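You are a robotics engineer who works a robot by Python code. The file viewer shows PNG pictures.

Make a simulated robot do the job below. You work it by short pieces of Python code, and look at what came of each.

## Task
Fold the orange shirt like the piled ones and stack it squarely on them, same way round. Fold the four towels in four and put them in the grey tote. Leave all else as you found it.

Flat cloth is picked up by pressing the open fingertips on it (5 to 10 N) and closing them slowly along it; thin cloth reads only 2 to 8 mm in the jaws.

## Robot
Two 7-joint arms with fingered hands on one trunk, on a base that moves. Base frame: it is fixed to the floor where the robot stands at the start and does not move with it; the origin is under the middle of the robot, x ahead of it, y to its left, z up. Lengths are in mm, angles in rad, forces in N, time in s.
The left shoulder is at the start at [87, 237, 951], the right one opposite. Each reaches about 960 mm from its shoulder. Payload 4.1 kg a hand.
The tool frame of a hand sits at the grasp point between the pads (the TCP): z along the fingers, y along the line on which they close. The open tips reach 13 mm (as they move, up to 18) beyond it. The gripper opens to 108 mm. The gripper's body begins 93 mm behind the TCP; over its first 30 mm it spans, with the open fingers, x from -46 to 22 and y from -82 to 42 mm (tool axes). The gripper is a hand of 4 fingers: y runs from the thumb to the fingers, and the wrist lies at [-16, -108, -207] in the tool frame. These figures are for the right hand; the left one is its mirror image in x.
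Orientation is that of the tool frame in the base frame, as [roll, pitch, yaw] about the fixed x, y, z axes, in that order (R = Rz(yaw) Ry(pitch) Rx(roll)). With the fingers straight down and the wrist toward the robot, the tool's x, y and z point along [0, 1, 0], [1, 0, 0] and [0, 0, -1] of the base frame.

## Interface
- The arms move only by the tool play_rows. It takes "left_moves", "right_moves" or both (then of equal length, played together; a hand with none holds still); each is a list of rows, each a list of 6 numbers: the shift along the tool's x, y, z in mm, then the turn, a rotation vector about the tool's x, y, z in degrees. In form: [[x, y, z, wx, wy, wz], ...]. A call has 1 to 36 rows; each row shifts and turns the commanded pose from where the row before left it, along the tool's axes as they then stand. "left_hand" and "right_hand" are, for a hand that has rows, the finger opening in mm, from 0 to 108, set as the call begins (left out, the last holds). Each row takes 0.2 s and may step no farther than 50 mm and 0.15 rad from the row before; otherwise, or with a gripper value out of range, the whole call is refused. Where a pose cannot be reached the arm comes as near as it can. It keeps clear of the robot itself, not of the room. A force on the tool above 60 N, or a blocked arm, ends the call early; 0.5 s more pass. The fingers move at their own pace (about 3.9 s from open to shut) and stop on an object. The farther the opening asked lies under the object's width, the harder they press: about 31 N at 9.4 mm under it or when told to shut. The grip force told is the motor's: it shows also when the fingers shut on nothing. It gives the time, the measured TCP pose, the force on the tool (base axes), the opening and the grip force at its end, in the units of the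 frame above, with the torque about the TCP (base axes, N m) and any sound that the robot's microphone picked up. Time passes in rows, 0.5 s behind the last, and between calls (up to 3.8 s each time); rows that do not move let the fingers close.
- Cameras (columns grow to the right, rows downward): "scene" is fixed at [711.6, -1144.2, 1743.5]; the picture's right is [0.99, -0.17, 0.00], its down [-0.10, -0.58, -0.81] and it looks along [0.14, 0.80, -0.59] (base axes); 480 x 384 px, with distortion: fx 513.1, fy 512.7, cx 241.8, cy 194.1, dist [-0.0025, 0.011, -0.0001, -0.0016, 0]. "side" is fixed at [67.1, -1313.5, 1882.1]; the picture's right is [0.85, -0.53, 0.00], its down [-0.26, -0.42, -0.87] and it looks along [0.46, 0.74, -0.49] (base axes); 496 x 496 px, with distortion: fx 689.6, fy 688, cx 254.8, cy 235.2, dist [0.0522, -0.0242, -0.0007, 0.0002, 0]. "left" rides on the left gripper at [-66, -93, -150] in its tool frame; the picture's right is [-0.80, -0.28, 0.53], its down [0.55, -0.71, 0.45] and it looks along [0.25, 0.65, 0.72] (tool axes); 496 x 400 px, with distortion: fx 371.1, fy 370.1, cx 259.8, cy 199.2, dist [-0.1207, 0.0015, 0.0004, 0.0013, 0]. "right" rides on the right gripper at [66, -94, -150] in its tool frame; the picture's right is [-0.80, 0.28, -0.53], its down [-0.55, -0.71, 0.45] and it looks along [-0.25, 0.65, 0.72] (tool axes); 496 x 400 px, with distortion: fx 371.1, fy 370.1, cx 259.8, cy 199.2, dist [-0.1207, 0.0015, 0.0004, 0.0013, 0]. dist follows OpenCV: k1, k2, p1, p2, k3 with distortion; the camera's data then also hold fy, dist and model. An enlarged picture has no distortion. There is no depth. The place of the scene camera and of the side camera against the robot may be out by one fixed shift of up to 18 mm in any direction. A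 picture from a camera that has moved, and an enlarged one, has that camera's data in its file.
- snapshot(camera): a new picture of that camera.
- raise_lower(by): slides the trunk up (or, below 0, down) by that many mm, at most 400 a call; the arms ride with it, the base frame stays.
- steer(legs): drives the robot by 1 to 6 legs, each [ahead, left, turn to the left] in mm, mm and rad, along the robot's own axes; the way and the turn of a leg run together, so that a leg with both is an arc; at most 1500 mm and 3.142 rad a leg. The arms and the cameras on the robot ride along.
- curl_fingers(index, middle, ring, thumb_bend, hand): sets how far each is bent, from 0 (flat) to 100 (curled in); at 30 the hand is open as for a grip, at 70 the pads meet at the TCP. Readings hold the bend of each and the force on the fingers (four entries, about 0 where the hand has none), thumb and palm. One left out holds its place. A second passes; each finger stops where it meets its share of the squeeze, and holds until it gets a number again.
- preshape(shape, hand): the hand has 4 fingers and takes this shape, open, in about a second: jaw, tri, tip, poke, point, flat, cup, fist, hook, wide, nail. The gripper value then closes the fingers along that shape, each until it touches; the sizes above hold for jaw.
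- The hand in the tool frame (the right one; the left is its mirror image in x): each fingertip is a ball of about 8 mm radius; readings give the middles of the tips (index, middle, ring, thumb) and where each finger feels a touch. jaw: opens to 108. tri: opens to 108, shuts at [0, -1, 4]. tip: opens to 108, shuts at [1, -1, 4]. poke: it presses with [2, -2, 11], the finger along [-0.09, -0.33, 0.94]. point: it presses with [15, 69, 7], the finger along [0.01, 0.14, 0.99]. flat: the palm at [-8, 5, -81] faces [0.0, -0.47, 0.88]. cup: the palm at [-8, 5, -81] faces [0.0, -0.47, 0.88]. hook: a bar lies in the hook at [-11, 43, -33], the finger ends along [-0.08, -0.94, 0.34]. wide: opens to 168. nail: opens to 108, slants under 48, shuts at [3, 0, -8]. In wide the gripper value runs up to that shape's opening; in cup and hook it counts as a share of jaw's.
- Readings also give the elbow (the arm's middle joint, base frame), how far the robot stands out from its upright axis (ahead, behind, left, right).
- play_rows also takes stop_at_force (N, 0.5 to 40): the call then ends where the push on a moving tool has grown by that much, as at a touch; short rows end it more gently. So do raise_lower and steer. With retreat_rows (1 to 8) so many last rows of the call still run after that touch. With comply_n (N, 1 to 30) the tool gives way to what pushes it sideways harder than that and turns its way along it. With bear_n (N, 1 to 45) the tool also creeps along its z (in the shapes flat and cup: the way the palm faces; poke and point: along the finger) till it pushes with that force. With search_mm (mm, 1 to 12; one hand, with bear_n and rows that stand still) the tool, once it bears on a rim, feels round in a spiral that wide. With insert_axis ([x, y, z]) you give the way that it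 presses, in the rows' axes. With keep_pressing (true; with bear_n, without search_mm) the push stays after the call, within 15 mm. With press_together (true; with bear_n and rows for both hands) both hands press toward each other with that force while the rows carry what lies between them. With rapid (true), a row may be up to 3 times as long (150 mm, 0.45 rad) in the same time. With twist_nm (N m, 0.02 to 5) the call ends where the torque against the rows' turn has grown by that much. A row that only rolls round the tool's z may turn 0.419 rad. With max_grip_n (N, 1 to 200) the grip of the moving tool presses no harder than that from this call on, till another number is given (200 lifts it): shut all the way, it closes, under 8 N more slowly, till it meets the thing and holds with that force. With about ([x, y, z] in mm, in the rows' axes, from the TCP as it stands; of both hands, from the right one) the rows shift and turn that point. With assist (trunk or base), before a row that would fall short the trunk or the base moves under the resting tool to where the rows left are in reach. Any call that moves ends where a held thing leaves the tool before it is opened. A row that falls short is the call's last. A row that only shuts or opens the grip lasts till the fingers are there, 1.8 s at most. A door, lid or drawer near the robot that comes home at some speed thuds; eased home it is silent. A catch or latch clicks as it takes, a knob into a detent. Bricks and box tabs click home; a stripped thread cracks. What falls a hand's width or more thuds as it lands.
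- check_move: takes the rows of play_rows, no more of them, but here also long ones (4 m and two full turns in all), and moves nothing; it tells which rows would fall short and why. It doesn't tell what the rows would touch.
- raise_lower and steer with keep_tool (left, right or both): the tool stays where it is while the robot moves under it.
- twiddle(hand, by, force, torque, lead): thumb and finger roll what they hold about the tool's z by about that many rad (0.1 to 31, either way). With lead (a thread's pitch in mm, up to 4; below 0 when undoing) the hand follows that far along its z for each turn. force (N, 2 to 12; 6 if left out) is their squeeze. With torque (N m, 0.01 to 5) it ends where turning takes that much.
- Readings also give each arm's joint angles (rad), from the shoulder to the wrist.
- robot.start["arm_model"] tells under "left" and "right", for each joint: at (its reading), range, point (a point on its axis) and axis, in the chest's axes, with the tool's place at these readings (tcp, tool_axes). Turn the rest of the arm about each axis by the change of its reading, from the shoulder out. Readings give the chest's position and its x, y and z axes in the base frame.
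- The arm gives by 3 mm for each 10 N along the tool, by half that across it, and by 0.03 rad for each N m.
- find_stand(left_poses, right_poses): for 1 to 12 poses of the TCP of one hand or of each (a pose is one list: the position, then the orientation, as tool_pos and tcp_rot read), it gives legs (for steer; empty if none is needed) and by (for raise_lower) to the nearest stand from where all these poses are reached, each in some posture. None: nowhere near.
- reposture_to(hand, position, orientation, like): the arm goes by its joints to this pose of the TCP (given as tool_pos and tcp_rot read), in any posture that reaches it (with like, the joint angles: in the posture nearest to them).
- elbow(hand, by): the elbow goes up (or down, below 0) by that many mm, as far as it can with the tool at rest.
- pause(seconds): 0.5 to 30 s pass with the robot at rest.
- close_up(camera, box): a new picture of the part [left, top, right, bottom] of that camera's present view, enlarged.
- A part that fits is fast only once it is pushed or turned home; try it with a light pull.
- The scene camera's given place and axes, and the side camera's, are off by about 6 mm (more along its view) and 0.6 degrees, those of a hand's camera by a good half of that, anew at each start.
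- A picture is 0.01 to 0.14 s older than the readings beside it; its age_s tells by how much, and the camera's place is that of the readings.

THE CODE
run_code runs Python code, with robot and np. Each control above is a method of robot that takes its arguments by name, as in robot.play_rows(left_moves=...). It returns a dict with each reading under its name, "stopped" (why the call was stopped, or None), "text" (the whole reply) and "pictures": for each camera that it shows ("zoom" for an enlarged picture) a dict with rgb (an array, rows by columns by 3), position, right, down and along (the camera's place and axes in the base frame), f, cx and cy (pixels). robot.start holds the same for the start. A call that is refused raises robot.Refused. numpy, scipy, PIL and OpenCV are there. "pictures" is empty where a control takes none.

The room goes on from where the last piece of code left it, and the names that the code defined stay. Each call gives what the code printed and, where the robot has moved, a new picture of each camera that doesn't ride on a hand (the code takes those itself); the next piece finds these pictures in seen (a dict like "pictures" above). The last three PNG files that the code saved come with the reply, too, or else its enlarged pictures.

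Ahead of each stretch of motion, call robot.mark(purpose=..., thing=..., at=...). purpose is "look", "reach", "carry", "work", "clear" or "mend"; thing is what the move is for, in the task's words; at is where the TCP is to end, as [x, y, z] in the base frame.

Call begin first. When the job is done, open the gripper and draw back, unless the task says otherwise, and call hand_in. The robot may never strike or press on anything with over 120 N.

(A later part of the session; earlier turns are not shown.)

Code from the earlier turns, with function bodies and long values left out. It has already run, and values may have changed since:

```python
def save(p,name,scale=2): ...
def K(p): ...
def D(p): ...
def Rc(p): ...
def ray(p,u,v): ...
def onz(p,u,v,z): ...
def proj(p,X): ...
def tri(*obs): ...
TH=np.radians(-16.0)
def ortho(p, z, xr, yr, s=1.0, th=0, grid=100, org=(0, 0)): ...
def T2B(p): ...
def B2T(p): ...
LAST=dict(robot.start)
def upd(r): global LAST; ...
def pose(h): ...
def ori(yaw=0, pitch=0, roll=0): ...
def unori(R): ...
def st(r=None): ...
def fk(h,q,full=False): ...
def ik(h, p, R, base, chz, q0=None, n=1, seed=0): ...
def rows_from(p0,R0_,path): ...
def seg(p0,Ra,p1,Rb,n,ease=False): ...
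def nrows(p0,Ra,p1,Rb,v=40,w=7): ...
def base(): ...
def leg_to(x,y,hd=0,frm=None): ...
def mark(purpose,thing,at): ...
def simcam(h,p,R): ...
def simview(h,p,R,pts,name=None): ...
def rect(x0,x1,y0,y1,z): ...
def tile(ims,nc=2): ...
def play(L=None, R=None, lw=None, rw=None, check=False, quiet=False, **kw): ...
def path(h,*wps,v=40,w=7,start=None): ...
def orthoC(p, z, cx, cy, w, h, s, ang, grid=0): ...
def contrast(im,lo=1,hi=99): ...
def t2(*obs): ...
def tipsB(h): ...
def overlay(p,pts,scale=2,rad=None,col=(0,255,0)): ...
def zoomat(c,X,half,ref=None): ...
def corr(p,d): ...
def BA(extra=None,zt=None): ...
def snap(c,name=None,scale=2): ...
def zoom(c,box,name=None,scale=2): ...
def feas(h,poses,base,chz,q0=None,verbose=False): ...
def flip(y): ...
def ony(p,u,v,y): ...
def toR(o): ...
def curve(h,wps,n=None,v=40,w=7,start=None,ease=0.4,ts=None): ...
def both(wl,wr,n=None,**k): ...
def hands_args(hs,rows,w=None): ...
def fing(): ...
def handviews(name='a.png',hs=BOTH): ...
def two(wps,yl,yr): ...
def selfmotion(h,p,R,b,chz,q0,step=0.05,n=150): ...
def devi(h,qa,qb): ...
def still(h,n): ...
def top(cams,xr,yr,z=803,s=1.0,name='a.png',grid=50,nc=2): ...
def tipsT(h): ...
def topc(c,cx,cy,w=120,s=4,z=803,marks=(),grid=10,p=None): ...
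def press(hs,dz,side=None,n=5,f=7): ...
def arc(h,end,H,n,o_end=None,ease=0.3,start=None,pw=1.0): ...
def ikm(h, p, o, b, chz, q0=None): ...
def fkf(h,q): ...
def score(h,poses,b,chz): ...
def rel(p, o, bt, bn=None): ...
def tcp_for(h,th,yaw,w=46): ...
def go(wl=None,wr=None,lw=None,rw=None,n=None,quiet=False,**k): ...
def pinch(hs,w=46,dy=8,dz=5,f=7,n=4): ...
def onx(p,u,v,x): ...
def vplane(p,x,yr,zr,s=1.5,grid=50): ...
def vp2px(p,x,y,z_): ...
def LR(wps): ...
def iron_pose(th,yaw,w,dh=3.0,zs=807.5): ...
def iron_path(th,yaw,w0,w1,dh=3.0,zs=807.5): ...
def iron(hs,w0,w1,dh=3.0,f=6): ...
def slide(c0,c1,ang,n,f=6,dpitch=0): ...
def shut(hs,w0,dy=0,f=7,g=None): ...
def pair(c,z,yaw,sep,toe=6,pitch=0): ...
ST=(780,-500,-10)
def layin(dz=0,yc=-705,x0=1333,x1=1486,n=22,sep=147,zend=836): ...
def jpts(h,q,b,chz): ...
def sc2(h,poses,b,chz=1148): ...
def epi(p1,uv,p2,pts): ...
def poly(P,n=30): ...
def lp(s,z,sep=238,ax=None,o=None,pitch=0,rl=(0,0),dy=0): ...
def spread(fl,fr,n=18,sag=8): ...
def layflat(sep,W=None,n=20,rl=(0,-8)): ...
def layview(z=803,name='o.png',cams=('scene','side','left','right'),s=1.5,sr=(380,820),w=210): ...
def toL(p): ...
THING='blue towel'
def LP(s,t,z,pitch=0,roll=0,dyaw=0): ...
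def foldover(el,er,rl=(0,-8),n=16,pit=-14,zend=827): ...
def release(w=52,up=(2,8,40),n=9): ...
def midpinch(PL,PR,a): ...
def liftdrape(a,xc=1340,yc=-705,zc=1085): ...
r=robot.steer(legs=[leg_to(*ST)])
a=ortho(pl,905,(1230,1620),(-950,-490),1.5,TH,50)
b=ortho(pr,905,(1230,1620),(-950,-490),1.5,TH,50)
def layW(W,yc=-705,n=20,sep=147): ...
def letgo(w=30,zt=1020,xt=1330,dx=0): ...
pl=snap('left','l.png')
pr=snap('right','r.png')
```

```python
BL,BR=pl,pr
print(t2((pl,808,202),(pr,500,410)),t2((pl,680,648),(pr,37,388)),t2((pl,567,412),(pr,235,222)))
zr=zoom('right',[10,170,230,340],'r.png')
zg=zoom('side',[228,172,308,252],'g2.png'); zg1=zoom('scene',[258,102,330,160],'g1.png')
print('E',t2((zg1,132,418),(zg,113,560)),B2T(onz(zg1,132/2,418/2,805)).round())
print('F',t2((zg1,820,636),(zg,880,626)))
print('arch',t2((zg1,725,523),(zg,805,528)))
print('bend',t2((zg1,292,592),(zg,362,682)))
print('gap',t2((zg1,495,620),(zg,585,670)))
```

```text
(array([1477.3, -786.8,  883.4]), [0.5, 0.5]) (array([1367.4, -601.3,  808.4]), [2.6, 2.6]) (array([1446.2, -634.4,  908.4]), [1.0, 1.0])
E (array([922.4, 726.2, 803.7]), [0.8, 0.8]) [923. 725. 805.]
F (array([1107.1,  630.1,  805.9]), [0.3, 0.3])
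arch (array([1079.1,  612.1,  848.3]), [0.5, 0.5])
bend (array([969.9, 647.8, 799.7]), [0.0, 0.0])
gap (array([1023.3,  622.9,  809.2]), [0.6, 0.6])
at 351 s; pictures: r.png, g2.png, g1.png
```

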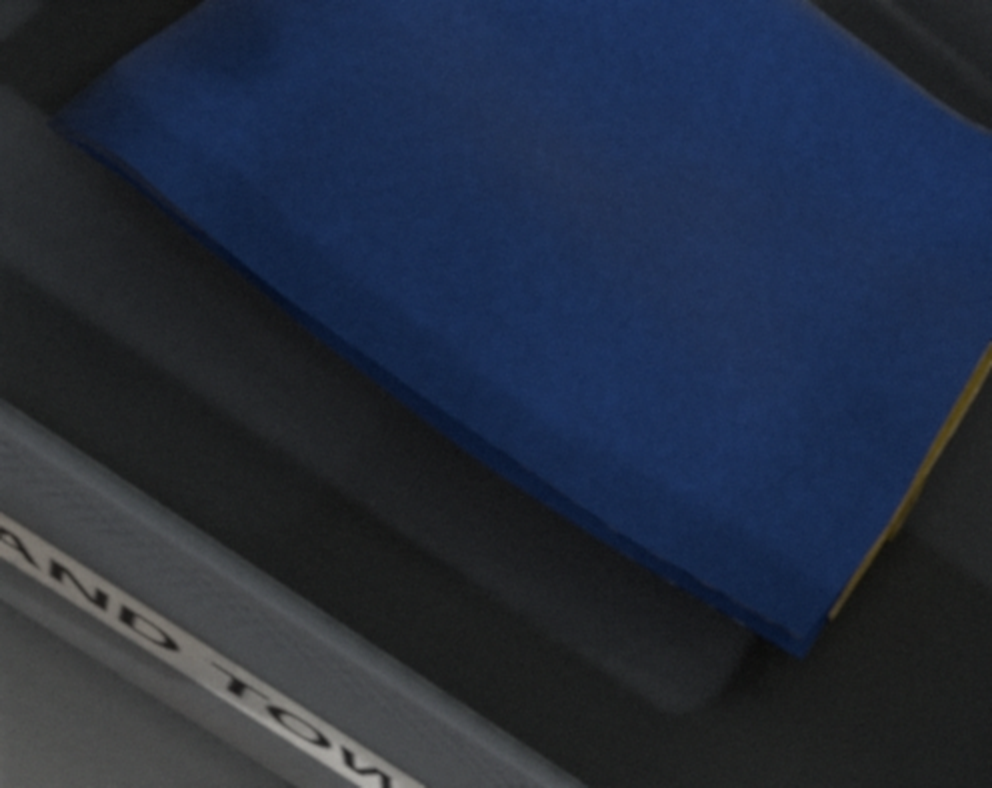

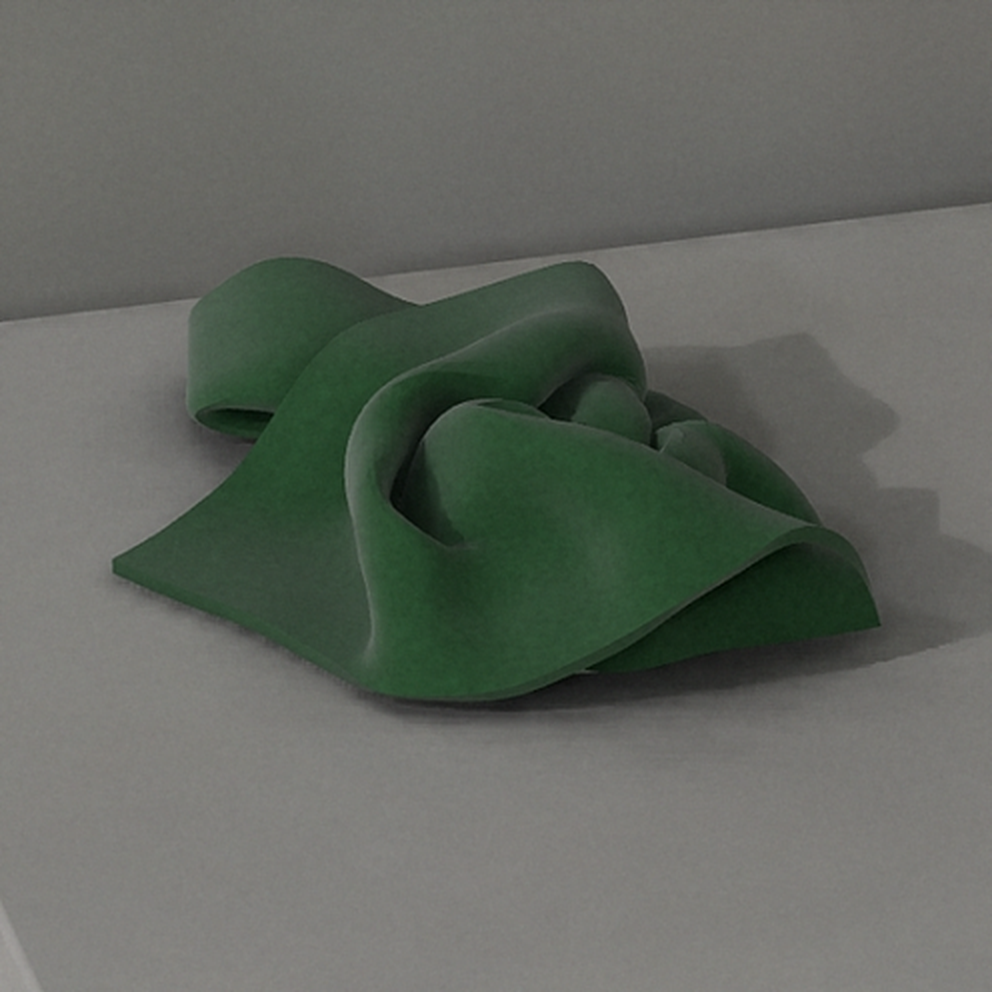

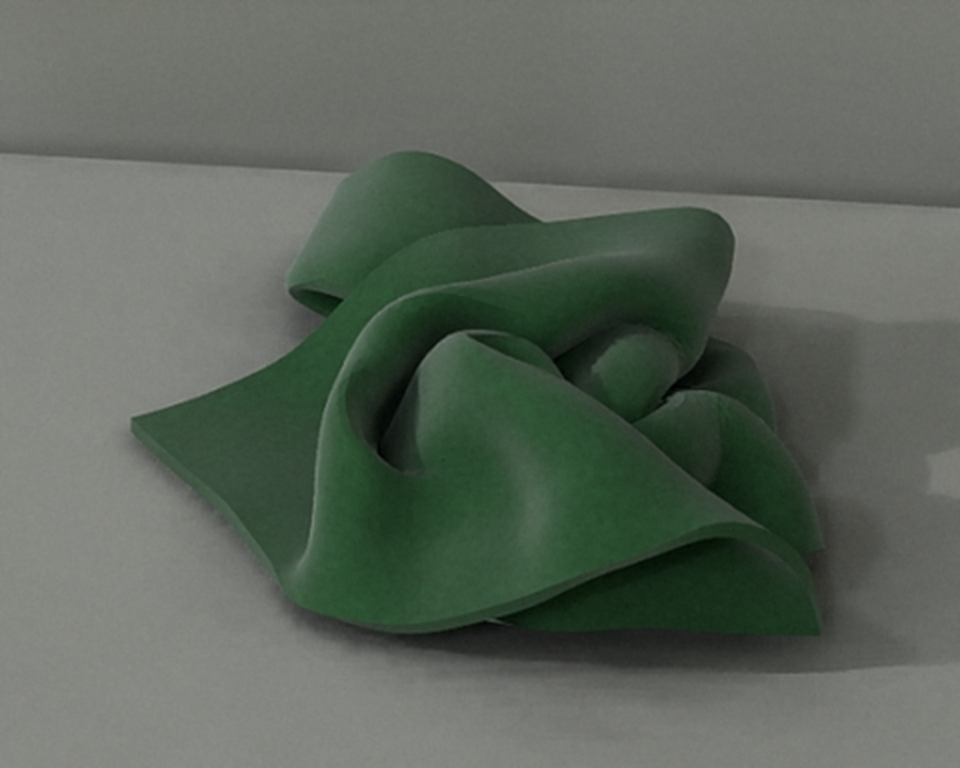

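```python
res=[]
for hd in(35,45,55):
  for bx in(620,700,770):
    for by in(140,200,260):
        S=(bx,by,hd); l=sc2('left',[((945,726,940),(5,0)),((950,724,816),(5,0))],S); r_=sc2('right',[((1100,600,940),(78,0,20)),((1093,627,824),(78,0,20))],S)
        m=min(l[0][0],l[1][0],r_[0][0],r_[1][0])
        if m>0.15: print(S,m,[x[:2] for x in l],[x[0] for x in r_])
```

```text
(700, 260, 35) 0.27 [(0.27, [535, 872, 1131]), (0.33, [546, 869, 1089])] [0.47, 0.43]
(770, 260, 35) 0.17 [(0.17, [523, 840, 1122]), (0.22, [536, 843, 1094])] [0.57, 0.69]
(620, 200, 45) 0.18 [(0.19, [529, 801, 1253]), (0.39, [574, 805, 1206])] [0.24, 0.18]
(620, 260, 45) 0.23 [(0.39, [536, 871, 1180]), (0.42, [546, 865, 1097])] [0.26, 0.23]
(700, 200, 45) 0.16 [(0.16, [536, 790, 1276]), (0.4, [574, 809, 1205])] [0.52, 0.46]
(700, 260, 45) 0.37 [(0.37, [535, 865, 1191]), (0.43, [547, 864, 1105])] [0.56, 0.5]
(770, 260, 45) 0.24 [(0.24, [525, 844, 1177]), (0.31, [547, 851, 1123])] [0.43, 0.57]
(620, 260, 55) 0.32 [(0.32, [529, 845, 1207]), (0.41, [550, 843, 1138])] [0.32, 0.34]
(700, 260, 55) 0.36 [(0.36, [536, 843, 1237]), (0.45, [554, 849, 1142])] [0.43, 0.56]
(770, 260, 55) 0.29 [(0.3, [532, 831, 1236]), (0.42, [553, 842, 1146])] [0.29, 0.43]
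at 351 s; pictures: none, as the robot has not moved
```

```python
for hd in(45,55,62):
  for bx in(660,720,780):
    for by in(150,190,230):
        S=(bx,by,hd); l=sc2('left',[((935,715,930),(28,0)),((950,724,816),(28,0))],S); r_=sc2('right',[((1100,600,930),(80,0,20)),((1093,627,824),(80,0,20))],S)
        m=min(l[0][0],l[1][0],r_[0][0],r_[1][0])
        if m>0.25: print(S,m,[x[:2] for x in l],[x[0] for x in r_])
```

```text
(660, 190, 45) 0.29 [(0.48, [522, 796, 1106]), (0.56, [527, 780, 1037])] [0.33, 0.29]
(660, 230, 45) 0.33 [(0.39, [541, 835, 1095]), (0.49, [540, 818, 1028])] [0.35, 0.33]
(720, 150, 45) 0.43 [(0.46, [506, 743, 1119]), (0.52, [520, 736, 1061])] [0.49, 0.43]
(720, 190, 45) 0.36 [(0.36, [518, 786, 1117]), (0.46, [527, 776, 1052])] [0.54, 0.46]
(720, 230, 45) 0.26 [(0.26, [538, 827, 1088]), (0.36, [537, 811, 1029])] [0.58, 0.5]
(780, 150, 45) 0.38 [(0.38, [503, 718, 1108]), (0.45, [517, 715, 1061])] [0.75, 0.63]
(780, 190, 45) 0.26 [(0.26, [513, 759, 1090]), (0.36, [519, 748, 1035])] [0.64, 0.7]
(660, 150, 55) 0.36 [(0.49, [505, 737, 1119]), (0.45, [517, 722, 1046])] [0.38, 0.36]
(660, 190, 55) 0.39 [(0.6, [515, 777, 1114]), (0.56, [522, 759, 1037])] [0.41, 0.39]
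(660, 230, 55) 0.4 [(0.53, [530, 817, 1113]), (0.51, [531, 796, 1028])] [0.41, 0.4]
(720, 150, 55) 0.45 [(0.47, [504, 731, 1122]), (0.45, [517, 719, 1053])] [0.58, 0.51]
(720, 190, 55) 0.48 [(0.48, [514, 771, 1108]), (0.53, [520, 753, 1032])] [0.59, 0.57]
(720, 230, 55) 0.38 [(0.38, [529, 813, 1107]), (0.49, [531, 793, 1028])] [0.48, 0.61]
(780, 150, 55) 0.46 [(0.47, [502, 715, 1158]), (0.46, [520, 712, 1080])] [0.62, 0.73]
(780, 190, 55) 0.37 [(0.37, [509, 755, 1117]), (0.48, [519, 742, 1044])] [0.49, 0.64]
(780, 230, 55) 0.26 [(0.26, [525, 794, 1080]), (0.37, [526, 777, 1022])] [0.37, 0.51]
(660, 150, 62) 0.4 [(0.43, [502, 718, 1118]), (0.43, [518, 708, 1067])] [0.42, 0.4]
(660, 190, 62) 0.43 [(0.55, [510, 758, 1114]), (0.49, [518, 739, 1036])] [0.44, 0.43]
(660, 230, 62) 0.44 [(0.63, [522, 799, 1136]), (0.55, [528, 782, 1047])] [0.44, 0.45]
(720, 150, 62) 0.43 [(0.43, [502, 716, 1126]), (0.43, [518, 708, 1070])] [0.62, 0.6]
(720, 190, 62) 0.5 [(0.55, [509, 756, 1121]), (0.5, [519, 740, 1042])] [0.5, 0.62]
(720, 230, 62) 0.39 [(0.48, [522, 798, 1125]), (0.55, [527, 781, 1041])] [0.39, 0.52]
(780, 150, 62) 0.42 [(0.42, [501, 704, 1146]), (0.43, [520, 701, 1085])] [0.52, 0.66]
(780, 190, 62) 0.4 [(0.46, [506, 743, 1119]), (0.46, [517, 728, 1039])] [0.4, 0.54]
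(780, 230, 62) 0.28 [(0.35, [518, 785, 1105]), (0.46, [522, 764, 1023])] [0.28, 0.42]
at 351 s; pictures: none, as the robot has not moved
```

```python
THING='green towel'; S3=(720,160,52)
hl=rel((915,705,955),(28,0),S3); hr=rel((1100,570,955),(80,0,15),S3)
print(hl[0],unori(hl[1]),hr[0],unori(hr[1]))
mark('reach',THING,(1008,638,955))
go([hl],[hr],lw=34,rw=40,n=9)
r=robot.steer(legs=[leg_to(*S3)]); st(r)
pl=snap('left','l.png'); pr=snap('right','r.png')
tile([topc('left',960,730,160,4,z=804,p=pl,grid=20),topc('right',1080,640,160,4,z=804,p=pr,grid=20)]).save('o.png')
```

```text
[1349.41156961 -410.84337604  955.        ] [-34.  -0.   0.] [1317.24400925 -637.59268268  955.        ] [18. -0. 15.]
t 353.9 stopped None []
  left [1350.3 -410.4  954.1] [-33.7   0.2   0. ] F [-0.8  0.1 -0.6] w 31.8 gf 0.0 elb [1184.  -30. 1264.]
  right [1318.7 -637.6  953.3] [18.   0.  14.6] F [-2.8  0.8 -0.2] w 40.0 gf 0.0 elb [ 1082. -1010.  1264.]
  base [ 776.7 -495. ] -10.0 chest [ 781.8 -492.9 1148.8]
t 358.4 stopped None []
  left [903.9 715.8 954. ] [29.   0.2  0. ] F [ 0.4  0.5 -0.6] w 31.8 gf 0.1 elb [ 490.  744. 1264.]
  right [1090.8  583.3  953.4] [80.6  0.  14.6] F [-1.4 -2.4 -0.1] w 40.0 gf 0.2 elb [1313.  203. 1264.]
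  base [711.8 171. ] 53.1 chest [ 715.9  173.3 1148.8]
at 358 s; pictures: scene, side, l.png, r.png, o.png
```

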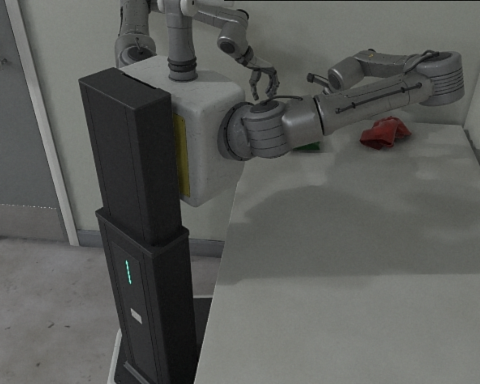

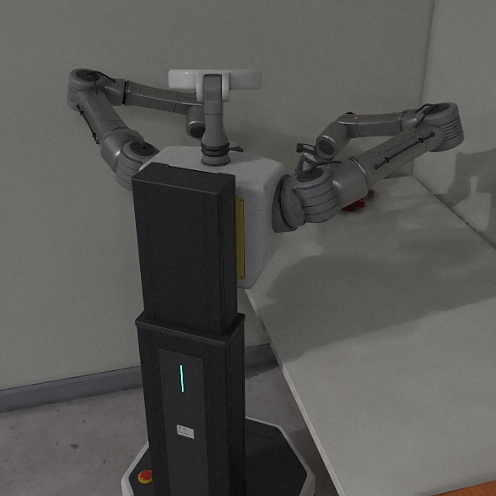

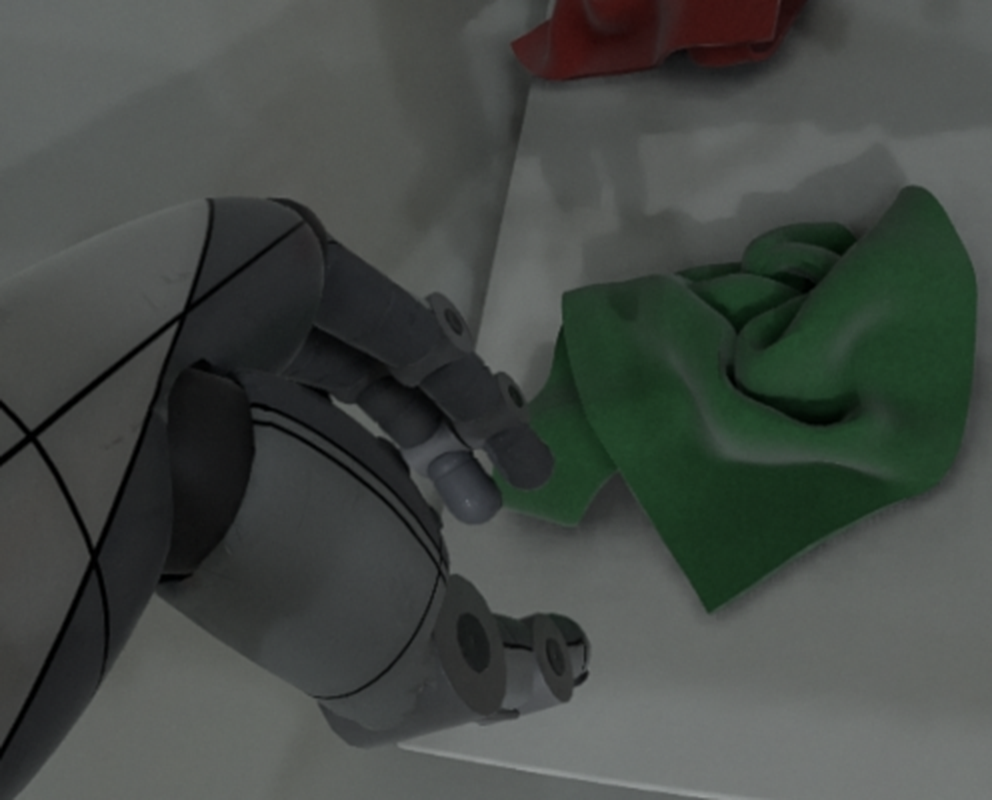

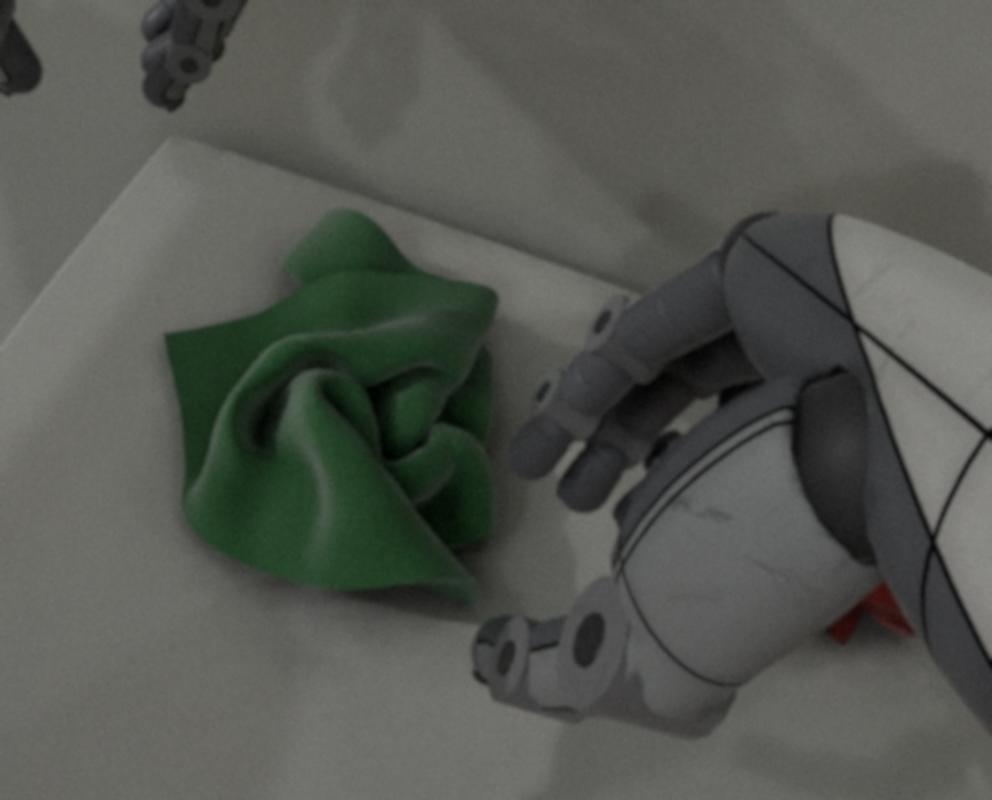

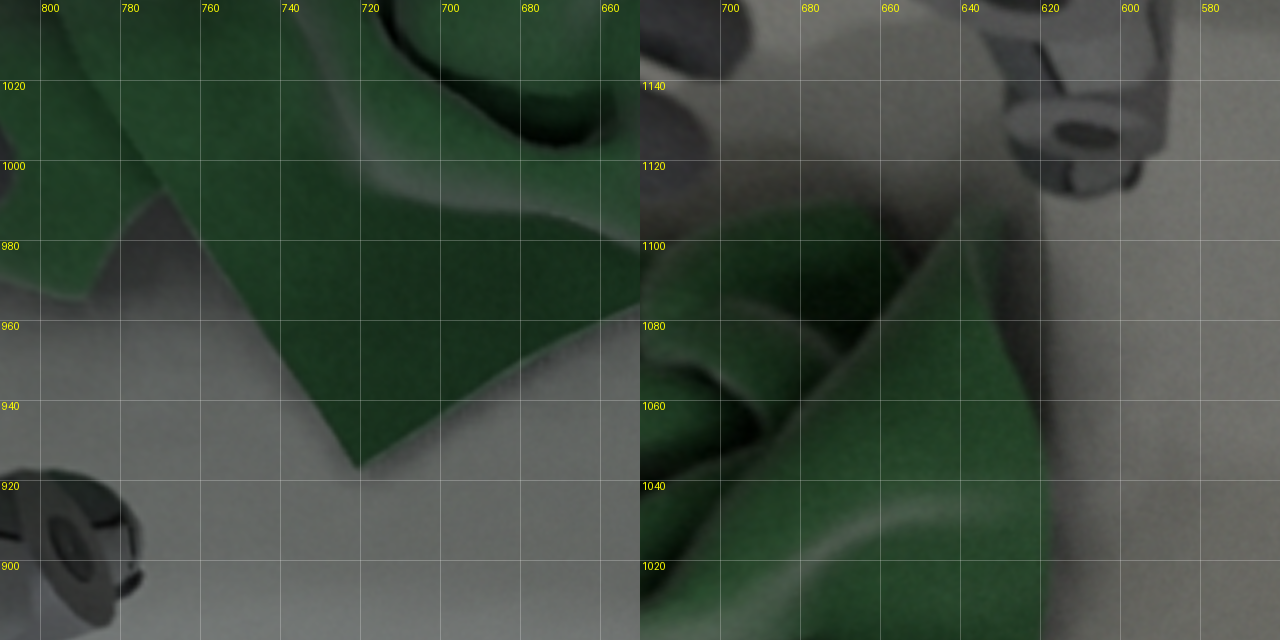

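```python
zr=zoom('right',[170,245,260,320],'r.png')
print(proj(zr,T2B([[1107,630,806],[1079,612,848],[1023,623,809]]))*2)
e1=poly([(725,523),(760,530),(790,555),(810,590),(820,636)])
for uv in[(830,532),(850,548),(866,580),(875,605)]: print(uv,epi(zg,uv,zg1,e1))
print(t2((zg1,820,548),(zg,822,523)))
```

```text
[[ 722.33277724  565.76927209]
 [ 474.58247238  492.83234417]
 [-252.94161933  375.36924772]]
(830, 532) (0.0, array([1090.4,  624.2,  838.9]))
(850, 548) (0.0, array([1097. ,  627.2,  831.7]))
(866, 580) (0.0, array([1103.3,  631.5,  819.1]))
(875, 605) (0.0, array([1105.5,  629.6,  812.3]))
(array([1107.3,  676.4,  809.1]), [3.4, 3.4])
at 358 s; pictures: r.png
```

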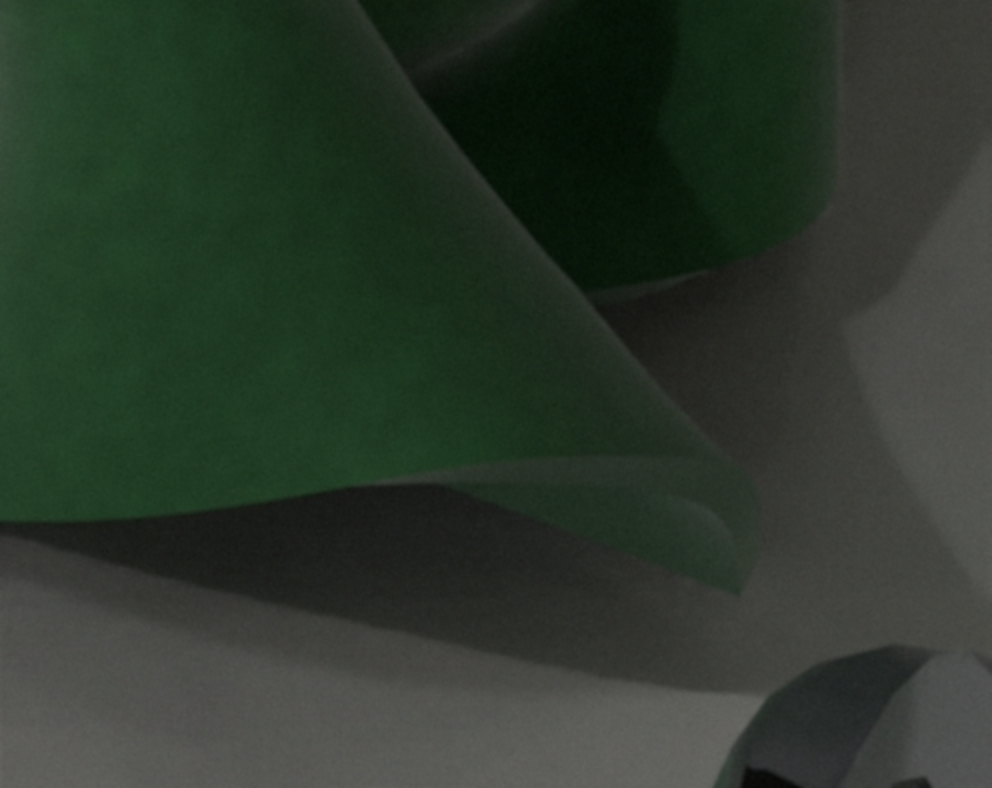

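```python
print([B2T(onz(zr,a/2,b_/2,810)).round() for a,b_ in[(600,300),(710,270),(825,210)]])
TL=tcp_for('left',(934,711),29,32); Rr=ori(84,0,20); TR=np.array([1092,622,816.5])-Rr.apply([0,0,4])
print(TL,TR)
mark('reach',THING,(*((TL+TR[:2])/2),818))
go([((TL[0]-12,TL[1]-4,880),(29,0)),((TL[0]-2,TL[1]-1,835),(29,0)),((*TL,822),(29,0))],[(TR-Rr.apply([6,3,65]),Rr),(TR-Rr.apply([1,0,20]),Rr),(TR,Rr)],lw=32,rw=34,n=10,ts=[0,.45,.78,1])
press(['left'],6,n=4); fing()
handviews('a.png'); topc('left',955,725,100,6,z=804,marks=tipsT('left')).save('o.png')
```

```text
[array([1091.,  649.,  810.]), array([1100.,  655.,  810.]), array([1110.,  664.,  810.])]
[956.22664691 719.89036936] [1093.36058608  621.85699664  820.25877048]
t 360.8 stopped None []
  left [956.8 720.1 822. ] [29.   0.2  0. ] F [0.7 0.  0.2] w 30.7 gf 0.0 elb [ 568.  767. 1182.]
  right [1093.8  622.3  820.3] [84.  -0.1 20. ] F [ 0.  -1.9  0.4] w 35.1 gf 0.0 elb [1311.  245. 1164.]
  base [711.9 170.9] 53.1 chest [ 716.3  173.8 1148.8]
t 362.5 stopped None []
  left [957.2 719.9 814.5] [28.9  0.4  0. ] F [0.9 1.4 4.5] w 29.6 gf 2.3 elb [ 568.  767. 1177.]
  right [1093.9  622.   820.3] [83.9 -0.1 20. ] F [-1.1 -1.7 -0.4] w 35.1 gf 0.2 elb [1311.  245. 1164.]
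  base [711.9 170.9] 53.1 chest [ 716.3  173.6 1148.7]
  left ff [0.0, 0.1, 0.0, 0.1, 0.1, 0.1] tips [[-8.5, 19.6, 2.9], [10.3, 19.5, 3.1], [26.9, 17.4, 0.5], [0.0, -16.5, 0.9]]
  right ff [0.0, 0.0, 0.1, 0.1, 0.0, 0.0] tips [[8.6, 24.0, 3.4], [-9.6, 25.4, 4.4], [-27.7, 26.5, 0.5], [-1.9, -24.6, 3.1]]
at 362 s; pictures: scene, side, a.png, o.png
```

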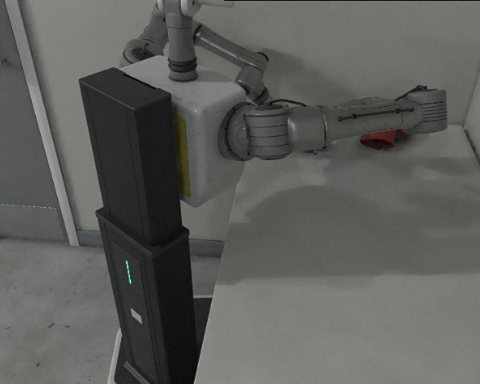

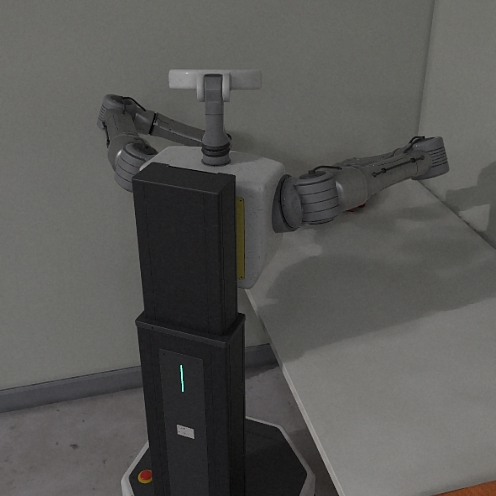

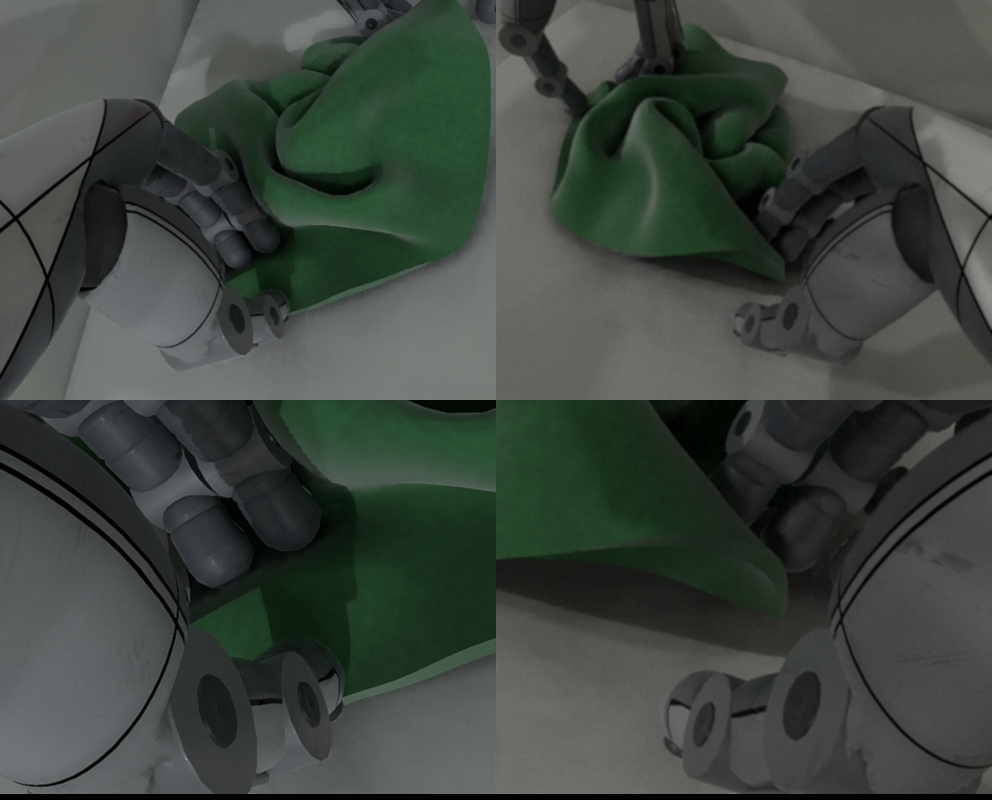

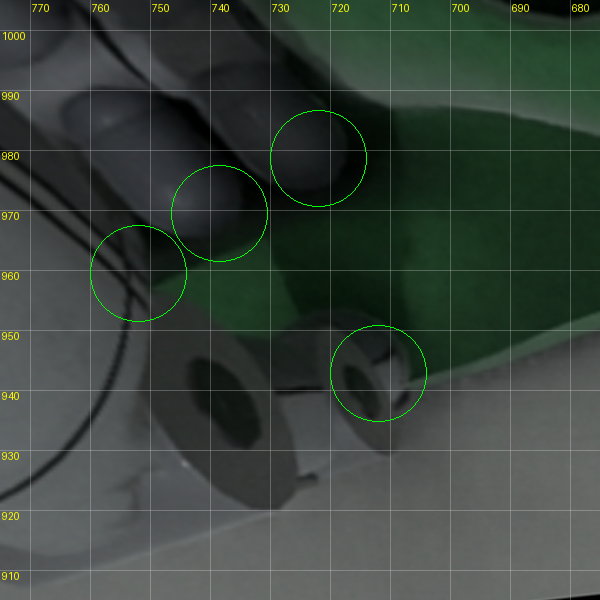

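```python
mark('work',THING,(*((TL+TR[:2])/2),818))
p,R=pose('right'); play(None,[(p+R.apply([0,1,0]),R),(p+R.apply([0,2,0]),R),(p+R.apply([0,3,0]),R)],rw=0,max_grip_n=18)
press(['left'],0,n=2,f=7)
shut(['left'],30,0,g=18); fing()
handviews('a.png')
```

```text
t 363.6 stopped None []
  left [957.3 719.8 815.2] [28.9  0.4  0. ] F [0.6 0.9 5.3] w 25.2 gf 0.1 elb [ 568.  767. 1177.]
  right [1094.   625.2  820.3] [83.9 -0.1 20. ] F [-1.6 -2.1 -0.9] w 11.8 gf 0.1 elb [1310.  248. 1163.]
  base [711.9 170.9] 53.1 chest [ 716.3  173.3 1148.8]
t 365.1 stopped None []
  left [957.5 719.8 815.1] [28.9  0.3  0. ] F [0.1 1.9 6.9] w 22.6 gf 0.3 elb [ 569.  768. 1177.]
  right [1093.9  625.3  820.4] [83.9 -0.1 20. ] F [-1.7 -1.8 -0.6] w 0.0 gf 18.2 elb [1310.  248. 1163.]
  base [711.9 170.9] 53.1 chest [ 716.1  173.3 1148.8]
t 367.3 stopped None []
  left [957.7 719.9 813.9] [28.9  0.5  0. ] F [-0.9  1.   8.1] w 10.7 gf 18.0 elb [ 569.  768. 1176.]
  right [1093.8  625.2  820.5] [83.9 -0.1 20. ] F [-1.7 -1.6 -0.7] w 0.0 gf 18.1 elb [1310.  248. 1163.]
  base [711.9 170.9] 53.1 chest [ 715.8  173.1 1148.8]
  left ff [0.1, 0.0, 0.0, 0.1, 0.0, 0.0] tips [[-8.6, 9.5, 3.0], [10.1, 10.9, 3.2], [26.8, 7.1, 1.0], [-1.2, -7.2, 1.5]]
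  right ff [0.1, 0.0, 0.1, 0.2, 0.0, 0.1] tips [[6.7, 1.3, 3.9], [-9.4, 3.0, 6.2], [-27.0, 0.3, 1.3], [0.2, -14.1, 3.6]]
at 367 s; pictures: scene, side, a.png
```

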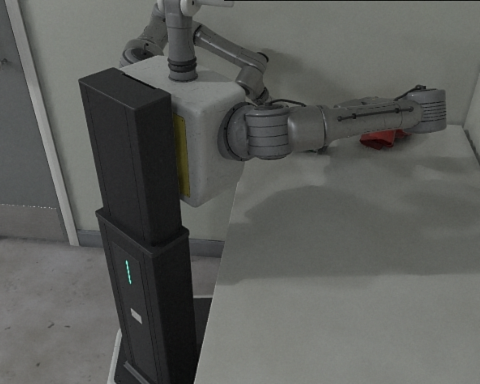

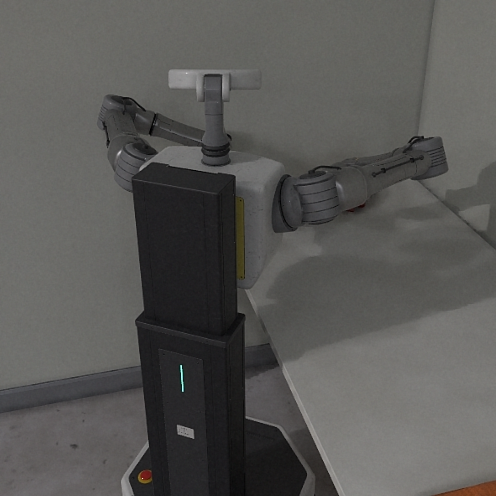

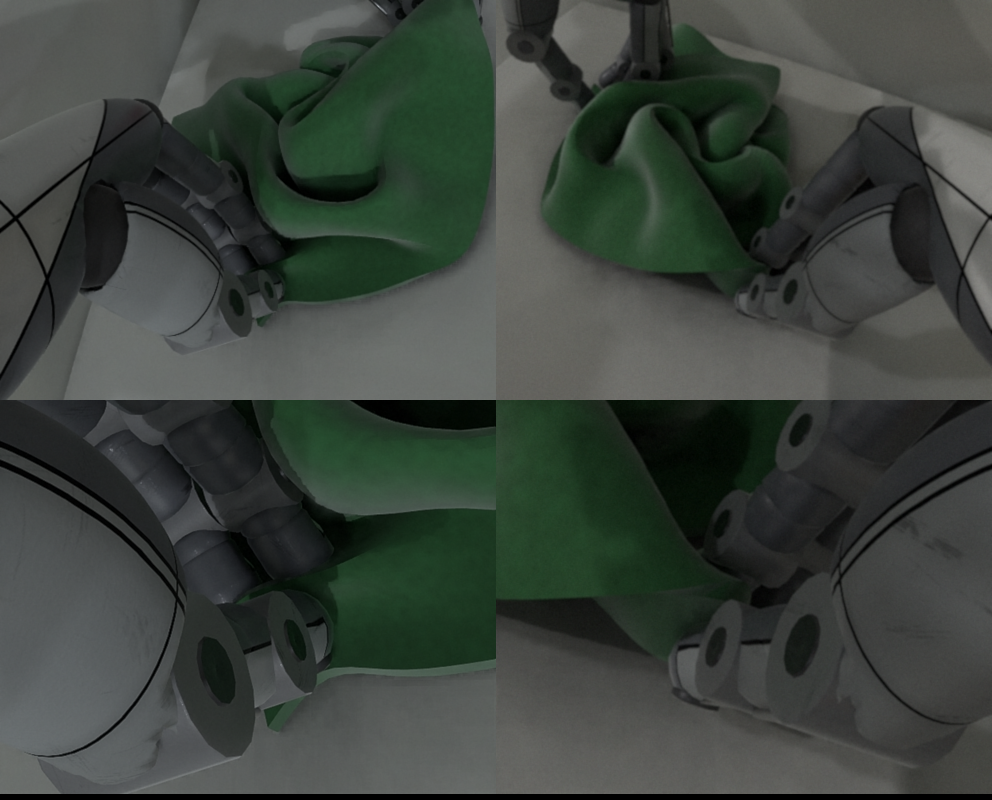

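```python
mark('carry',THING,(1015,655,930))
go([((957,720,835),(29,0)),((935,708,930),(42,0))],[((1094,625,842),(84,0,20)),((1098,600,930),(74,0,12))],n=8,ts=[0,.3,1]); fing()
handviews('a.png')
```

```text
t 369.4 stopped None []
  left [934.3 708.4 926.3] [42.  -0.2  0.2] F [-0.3  1.   0. ] w 4.4 gf 18.1 elb [ 548.  759. 1241.]
  right [1097.4  599.8  930.1] [74.   0.3 12.1] F [-0.6 -2.  -0.3] w 0.0 gf 17.8 elb [1308.  228. 1254.]
  base [711.9 170.9] 53.1 chest [ 715.8  173.3 1149.4]
  left ff [0.1, 0.0, 0.0, 0.1, 0.1, 0.0] tips [[-9.4, 10.3, 4.2], [9.4, 8.7, 2.5], [26.6, 4.8, 0.9], [-2.3, -5.8, 1.6]]
  right ff [0.0, 0.0, 0.1, 0.0, 0.0, 0.1] tips [[6.7, 1.3, 3.9], [-9.4, 3.0, 6.2], [-28.5, 1.6, 0.3], [0.2, -14.1, 3.6]]
at 370 s; pictures: scene, side, a.png
```

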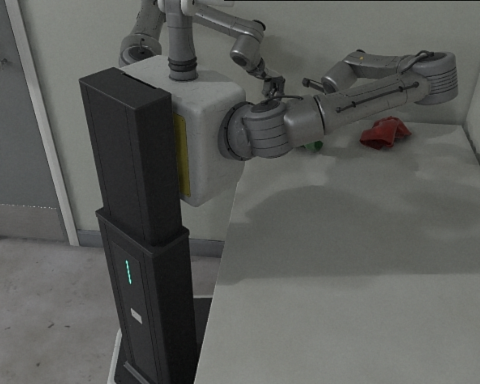

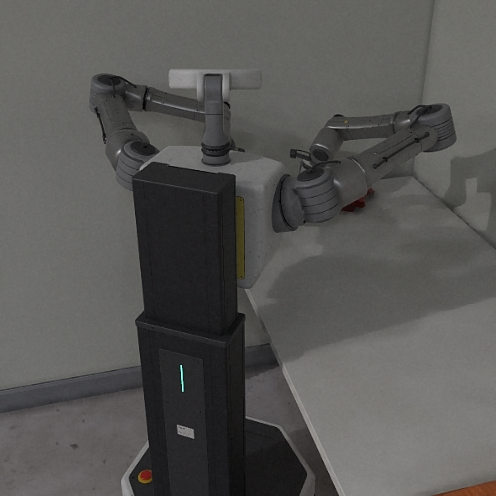

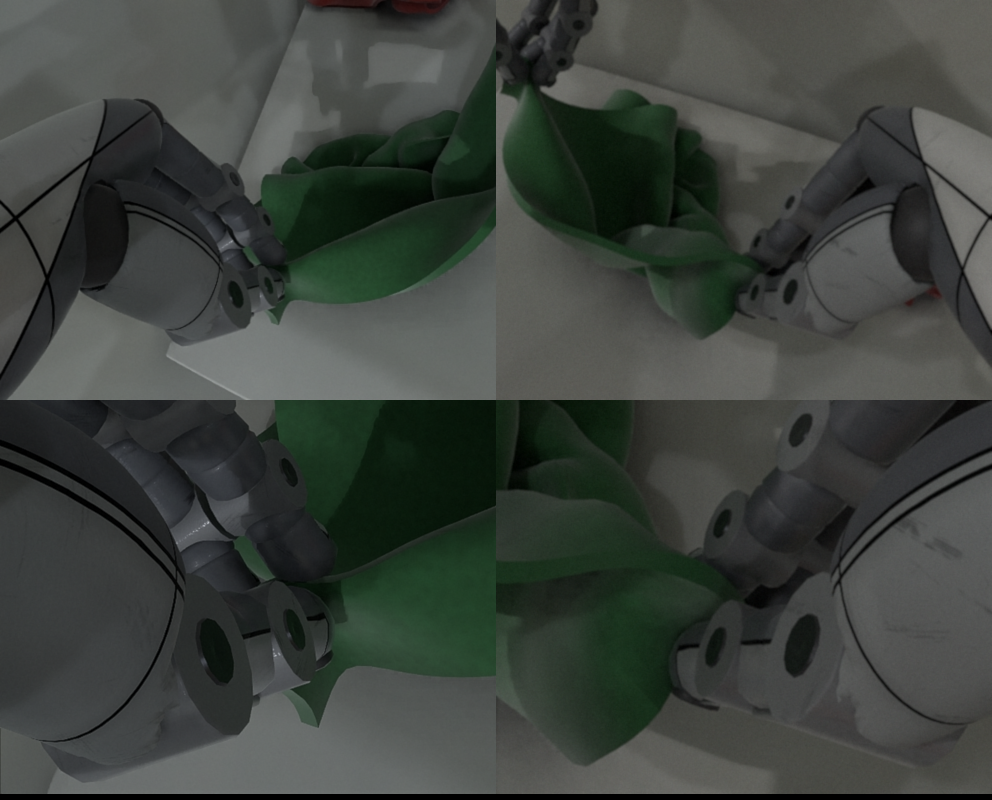

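```python
S1=(583,280,-10)
W=[lp(s,z,240,rl=(0,-8),pitch=pt) for s,z,pt in[(520,1220,0),(500,1180,0),(560,1155,0),(650,1070,0),(740,985,0),(785,935,0),(700,965,5),(600,930,10),(535,828,15)]]
print([x[::2] for x in sc2('left',[w[0] for w in W],S1)]); print([x[::2] for x in sc2('right',[w[1] for w in W],S1)])
fl,fr=lp(520,1222,240,rl=(0,-8)); hl=rel(*fl,S1); hr=rel(*fr,S1); print(hl[0],unori(hl[1]),hr[0],unori(hr[1]))
print(LAST['left_joint angles'],LAST['right_joint angles'])
```

```text
[(0.38, 1.1), (0.43, 1.15), (0.45, 1.04), (0.59, 0.88), (0.45, 0.69), (0.37, 0.61), (0.7, 0.84), (0.55, 1.01), (0.13, 0.97)]
[(0.4, 1.05), (0.41, 1.03), (0.42, 1.02), (0.53, 0.96), (0.64, 0.86), (0.72, 0.78), (0.53, 0.88), (0.41, 0.85), (0.33, 0.58)]
[ 940.7205688   682.30396232 1222.        ] [41.1 -0.   0. ] [1098.57793489  501.52494813 1222.        ] [41.1 -0.  -8. ]
[1.538, 1.14, -1.484, 2.077, -2.091, 1.084, -1.878] [1.63, 0.997, -1.606, 1.925, -1.951, 0.749, -1.934]
at 370 s; pictures: none, as the robot has not moved
```

```python
S1=(558,290,-10)
fl,fr=lp(505,1225,238,rl=(0,-6)); hl=rel(*fl,S1); hr=rel(*fr,S1)
mark('carry',THING,(hl[0]+hr[0])/2)
go([((938,703,1080),(42,0)),hl],[((1108,555,1080),(58,0,4)),hr],n=14); fing()
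handviews('a.png')
```

```text
t 373.1 stopped None []
  left [ 951.3  691.3 1225.1] [41.  -0.4  0. ] F [ 0.4  1.2 -1.3] w 3.7 gf 18.0 elb [ 544.  714. 1365.]
  right [1107.   510.9 1225.3] [41.3 -0.1 -6.3] F [ 0.9 -1.4 -1.2] w 0.0 gf 18.2 elb [1225.  180. 1438.]
  base [711.9 170.9] 53.1 chest [ 715.5  172.9 1148.7]
  left ff [0.0, 0.0, 0.0, 0.0, 0.0, 0.1] tips [[-10.3, 8.8, 4.2], [9.7, 8.1, 4.3], [27.5, 3.5, 0.6], [-2.3, -5.8, 1.6]]
  right ff [0.0, 0.0, 0.0, 0.0, 0.0, 0.0] tips [[6.7, 1.3, 3.9], [-9.4, 3.0, 6.2], [-28.5, 1.6, 0.3], [0.2, -14.1, 3.6]]
at 375 s; pictures: scene, side, a.png
```

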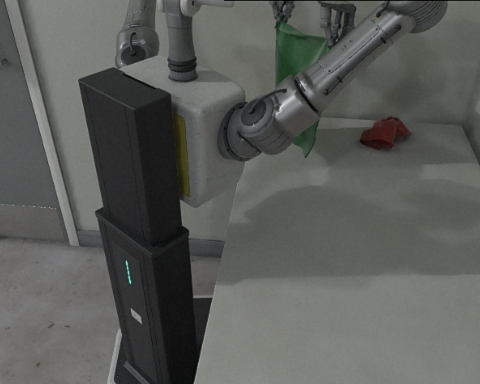

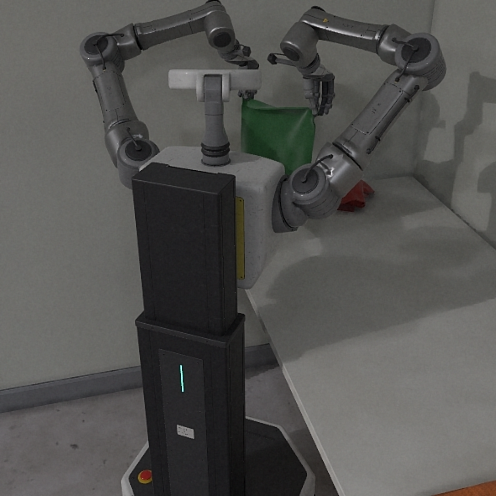

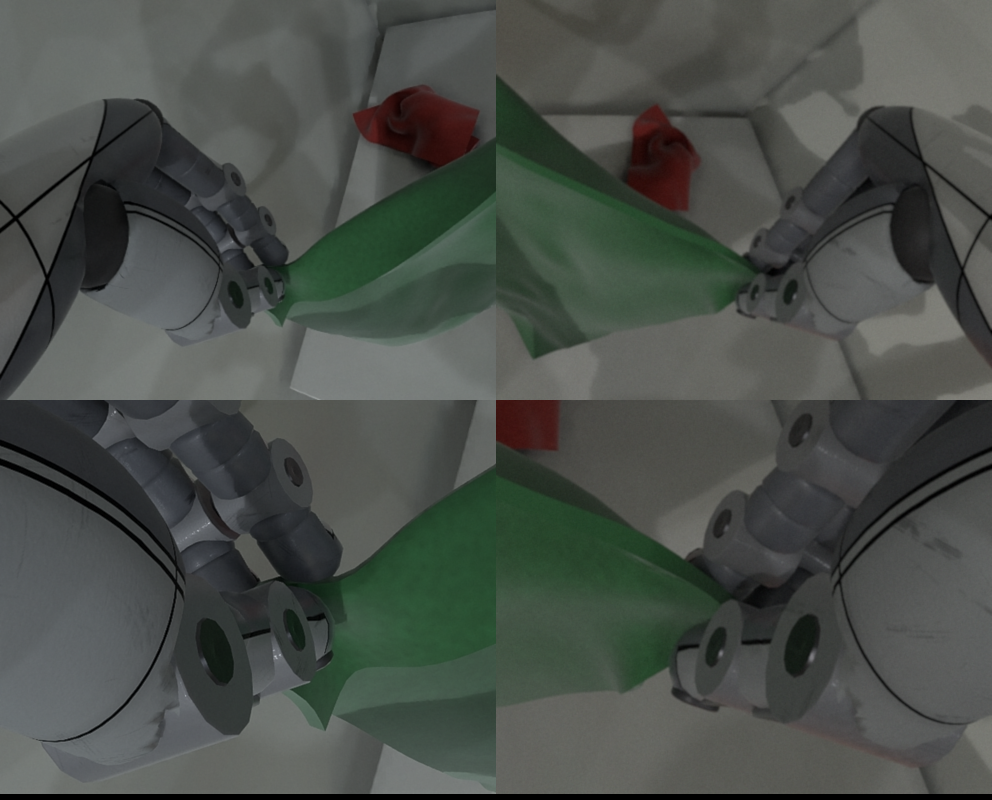

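```python
RZ=[zoom('left',[345,70,495,190],'rl.png'),zoom('right',[85,95,235,225],'rr.png')]
mark('carry',THING,(np.array(fl[0])+fr[0])/2)
r=robot.steer(legs=[leg_to(*S1)]); st(r)
zd=zoom('side',[270,110,440,330],'d.png')
```

```text
t 379.9 stopped None []
  left [1128.8  325.5 1225. ] [-20.8  -0.4   0.1] F [ 0.7 -0.1 -0.4] w 3.3 gf 17.6 elb [ 956.  696. 1365.]
  right [1043.8  103.2 1224.9] [-20.5  -0.1  -6.3] F [-0.5 -0.8 -0.3] w 0.0 gf 18.1 elb [ 807. -157. 1437.]
  base [555.7 287.6] -8.9 chest [ 561.   288.7 1148.7]
at 381 s; pictures: scene, side, rl.png, rr.png, d.png
```

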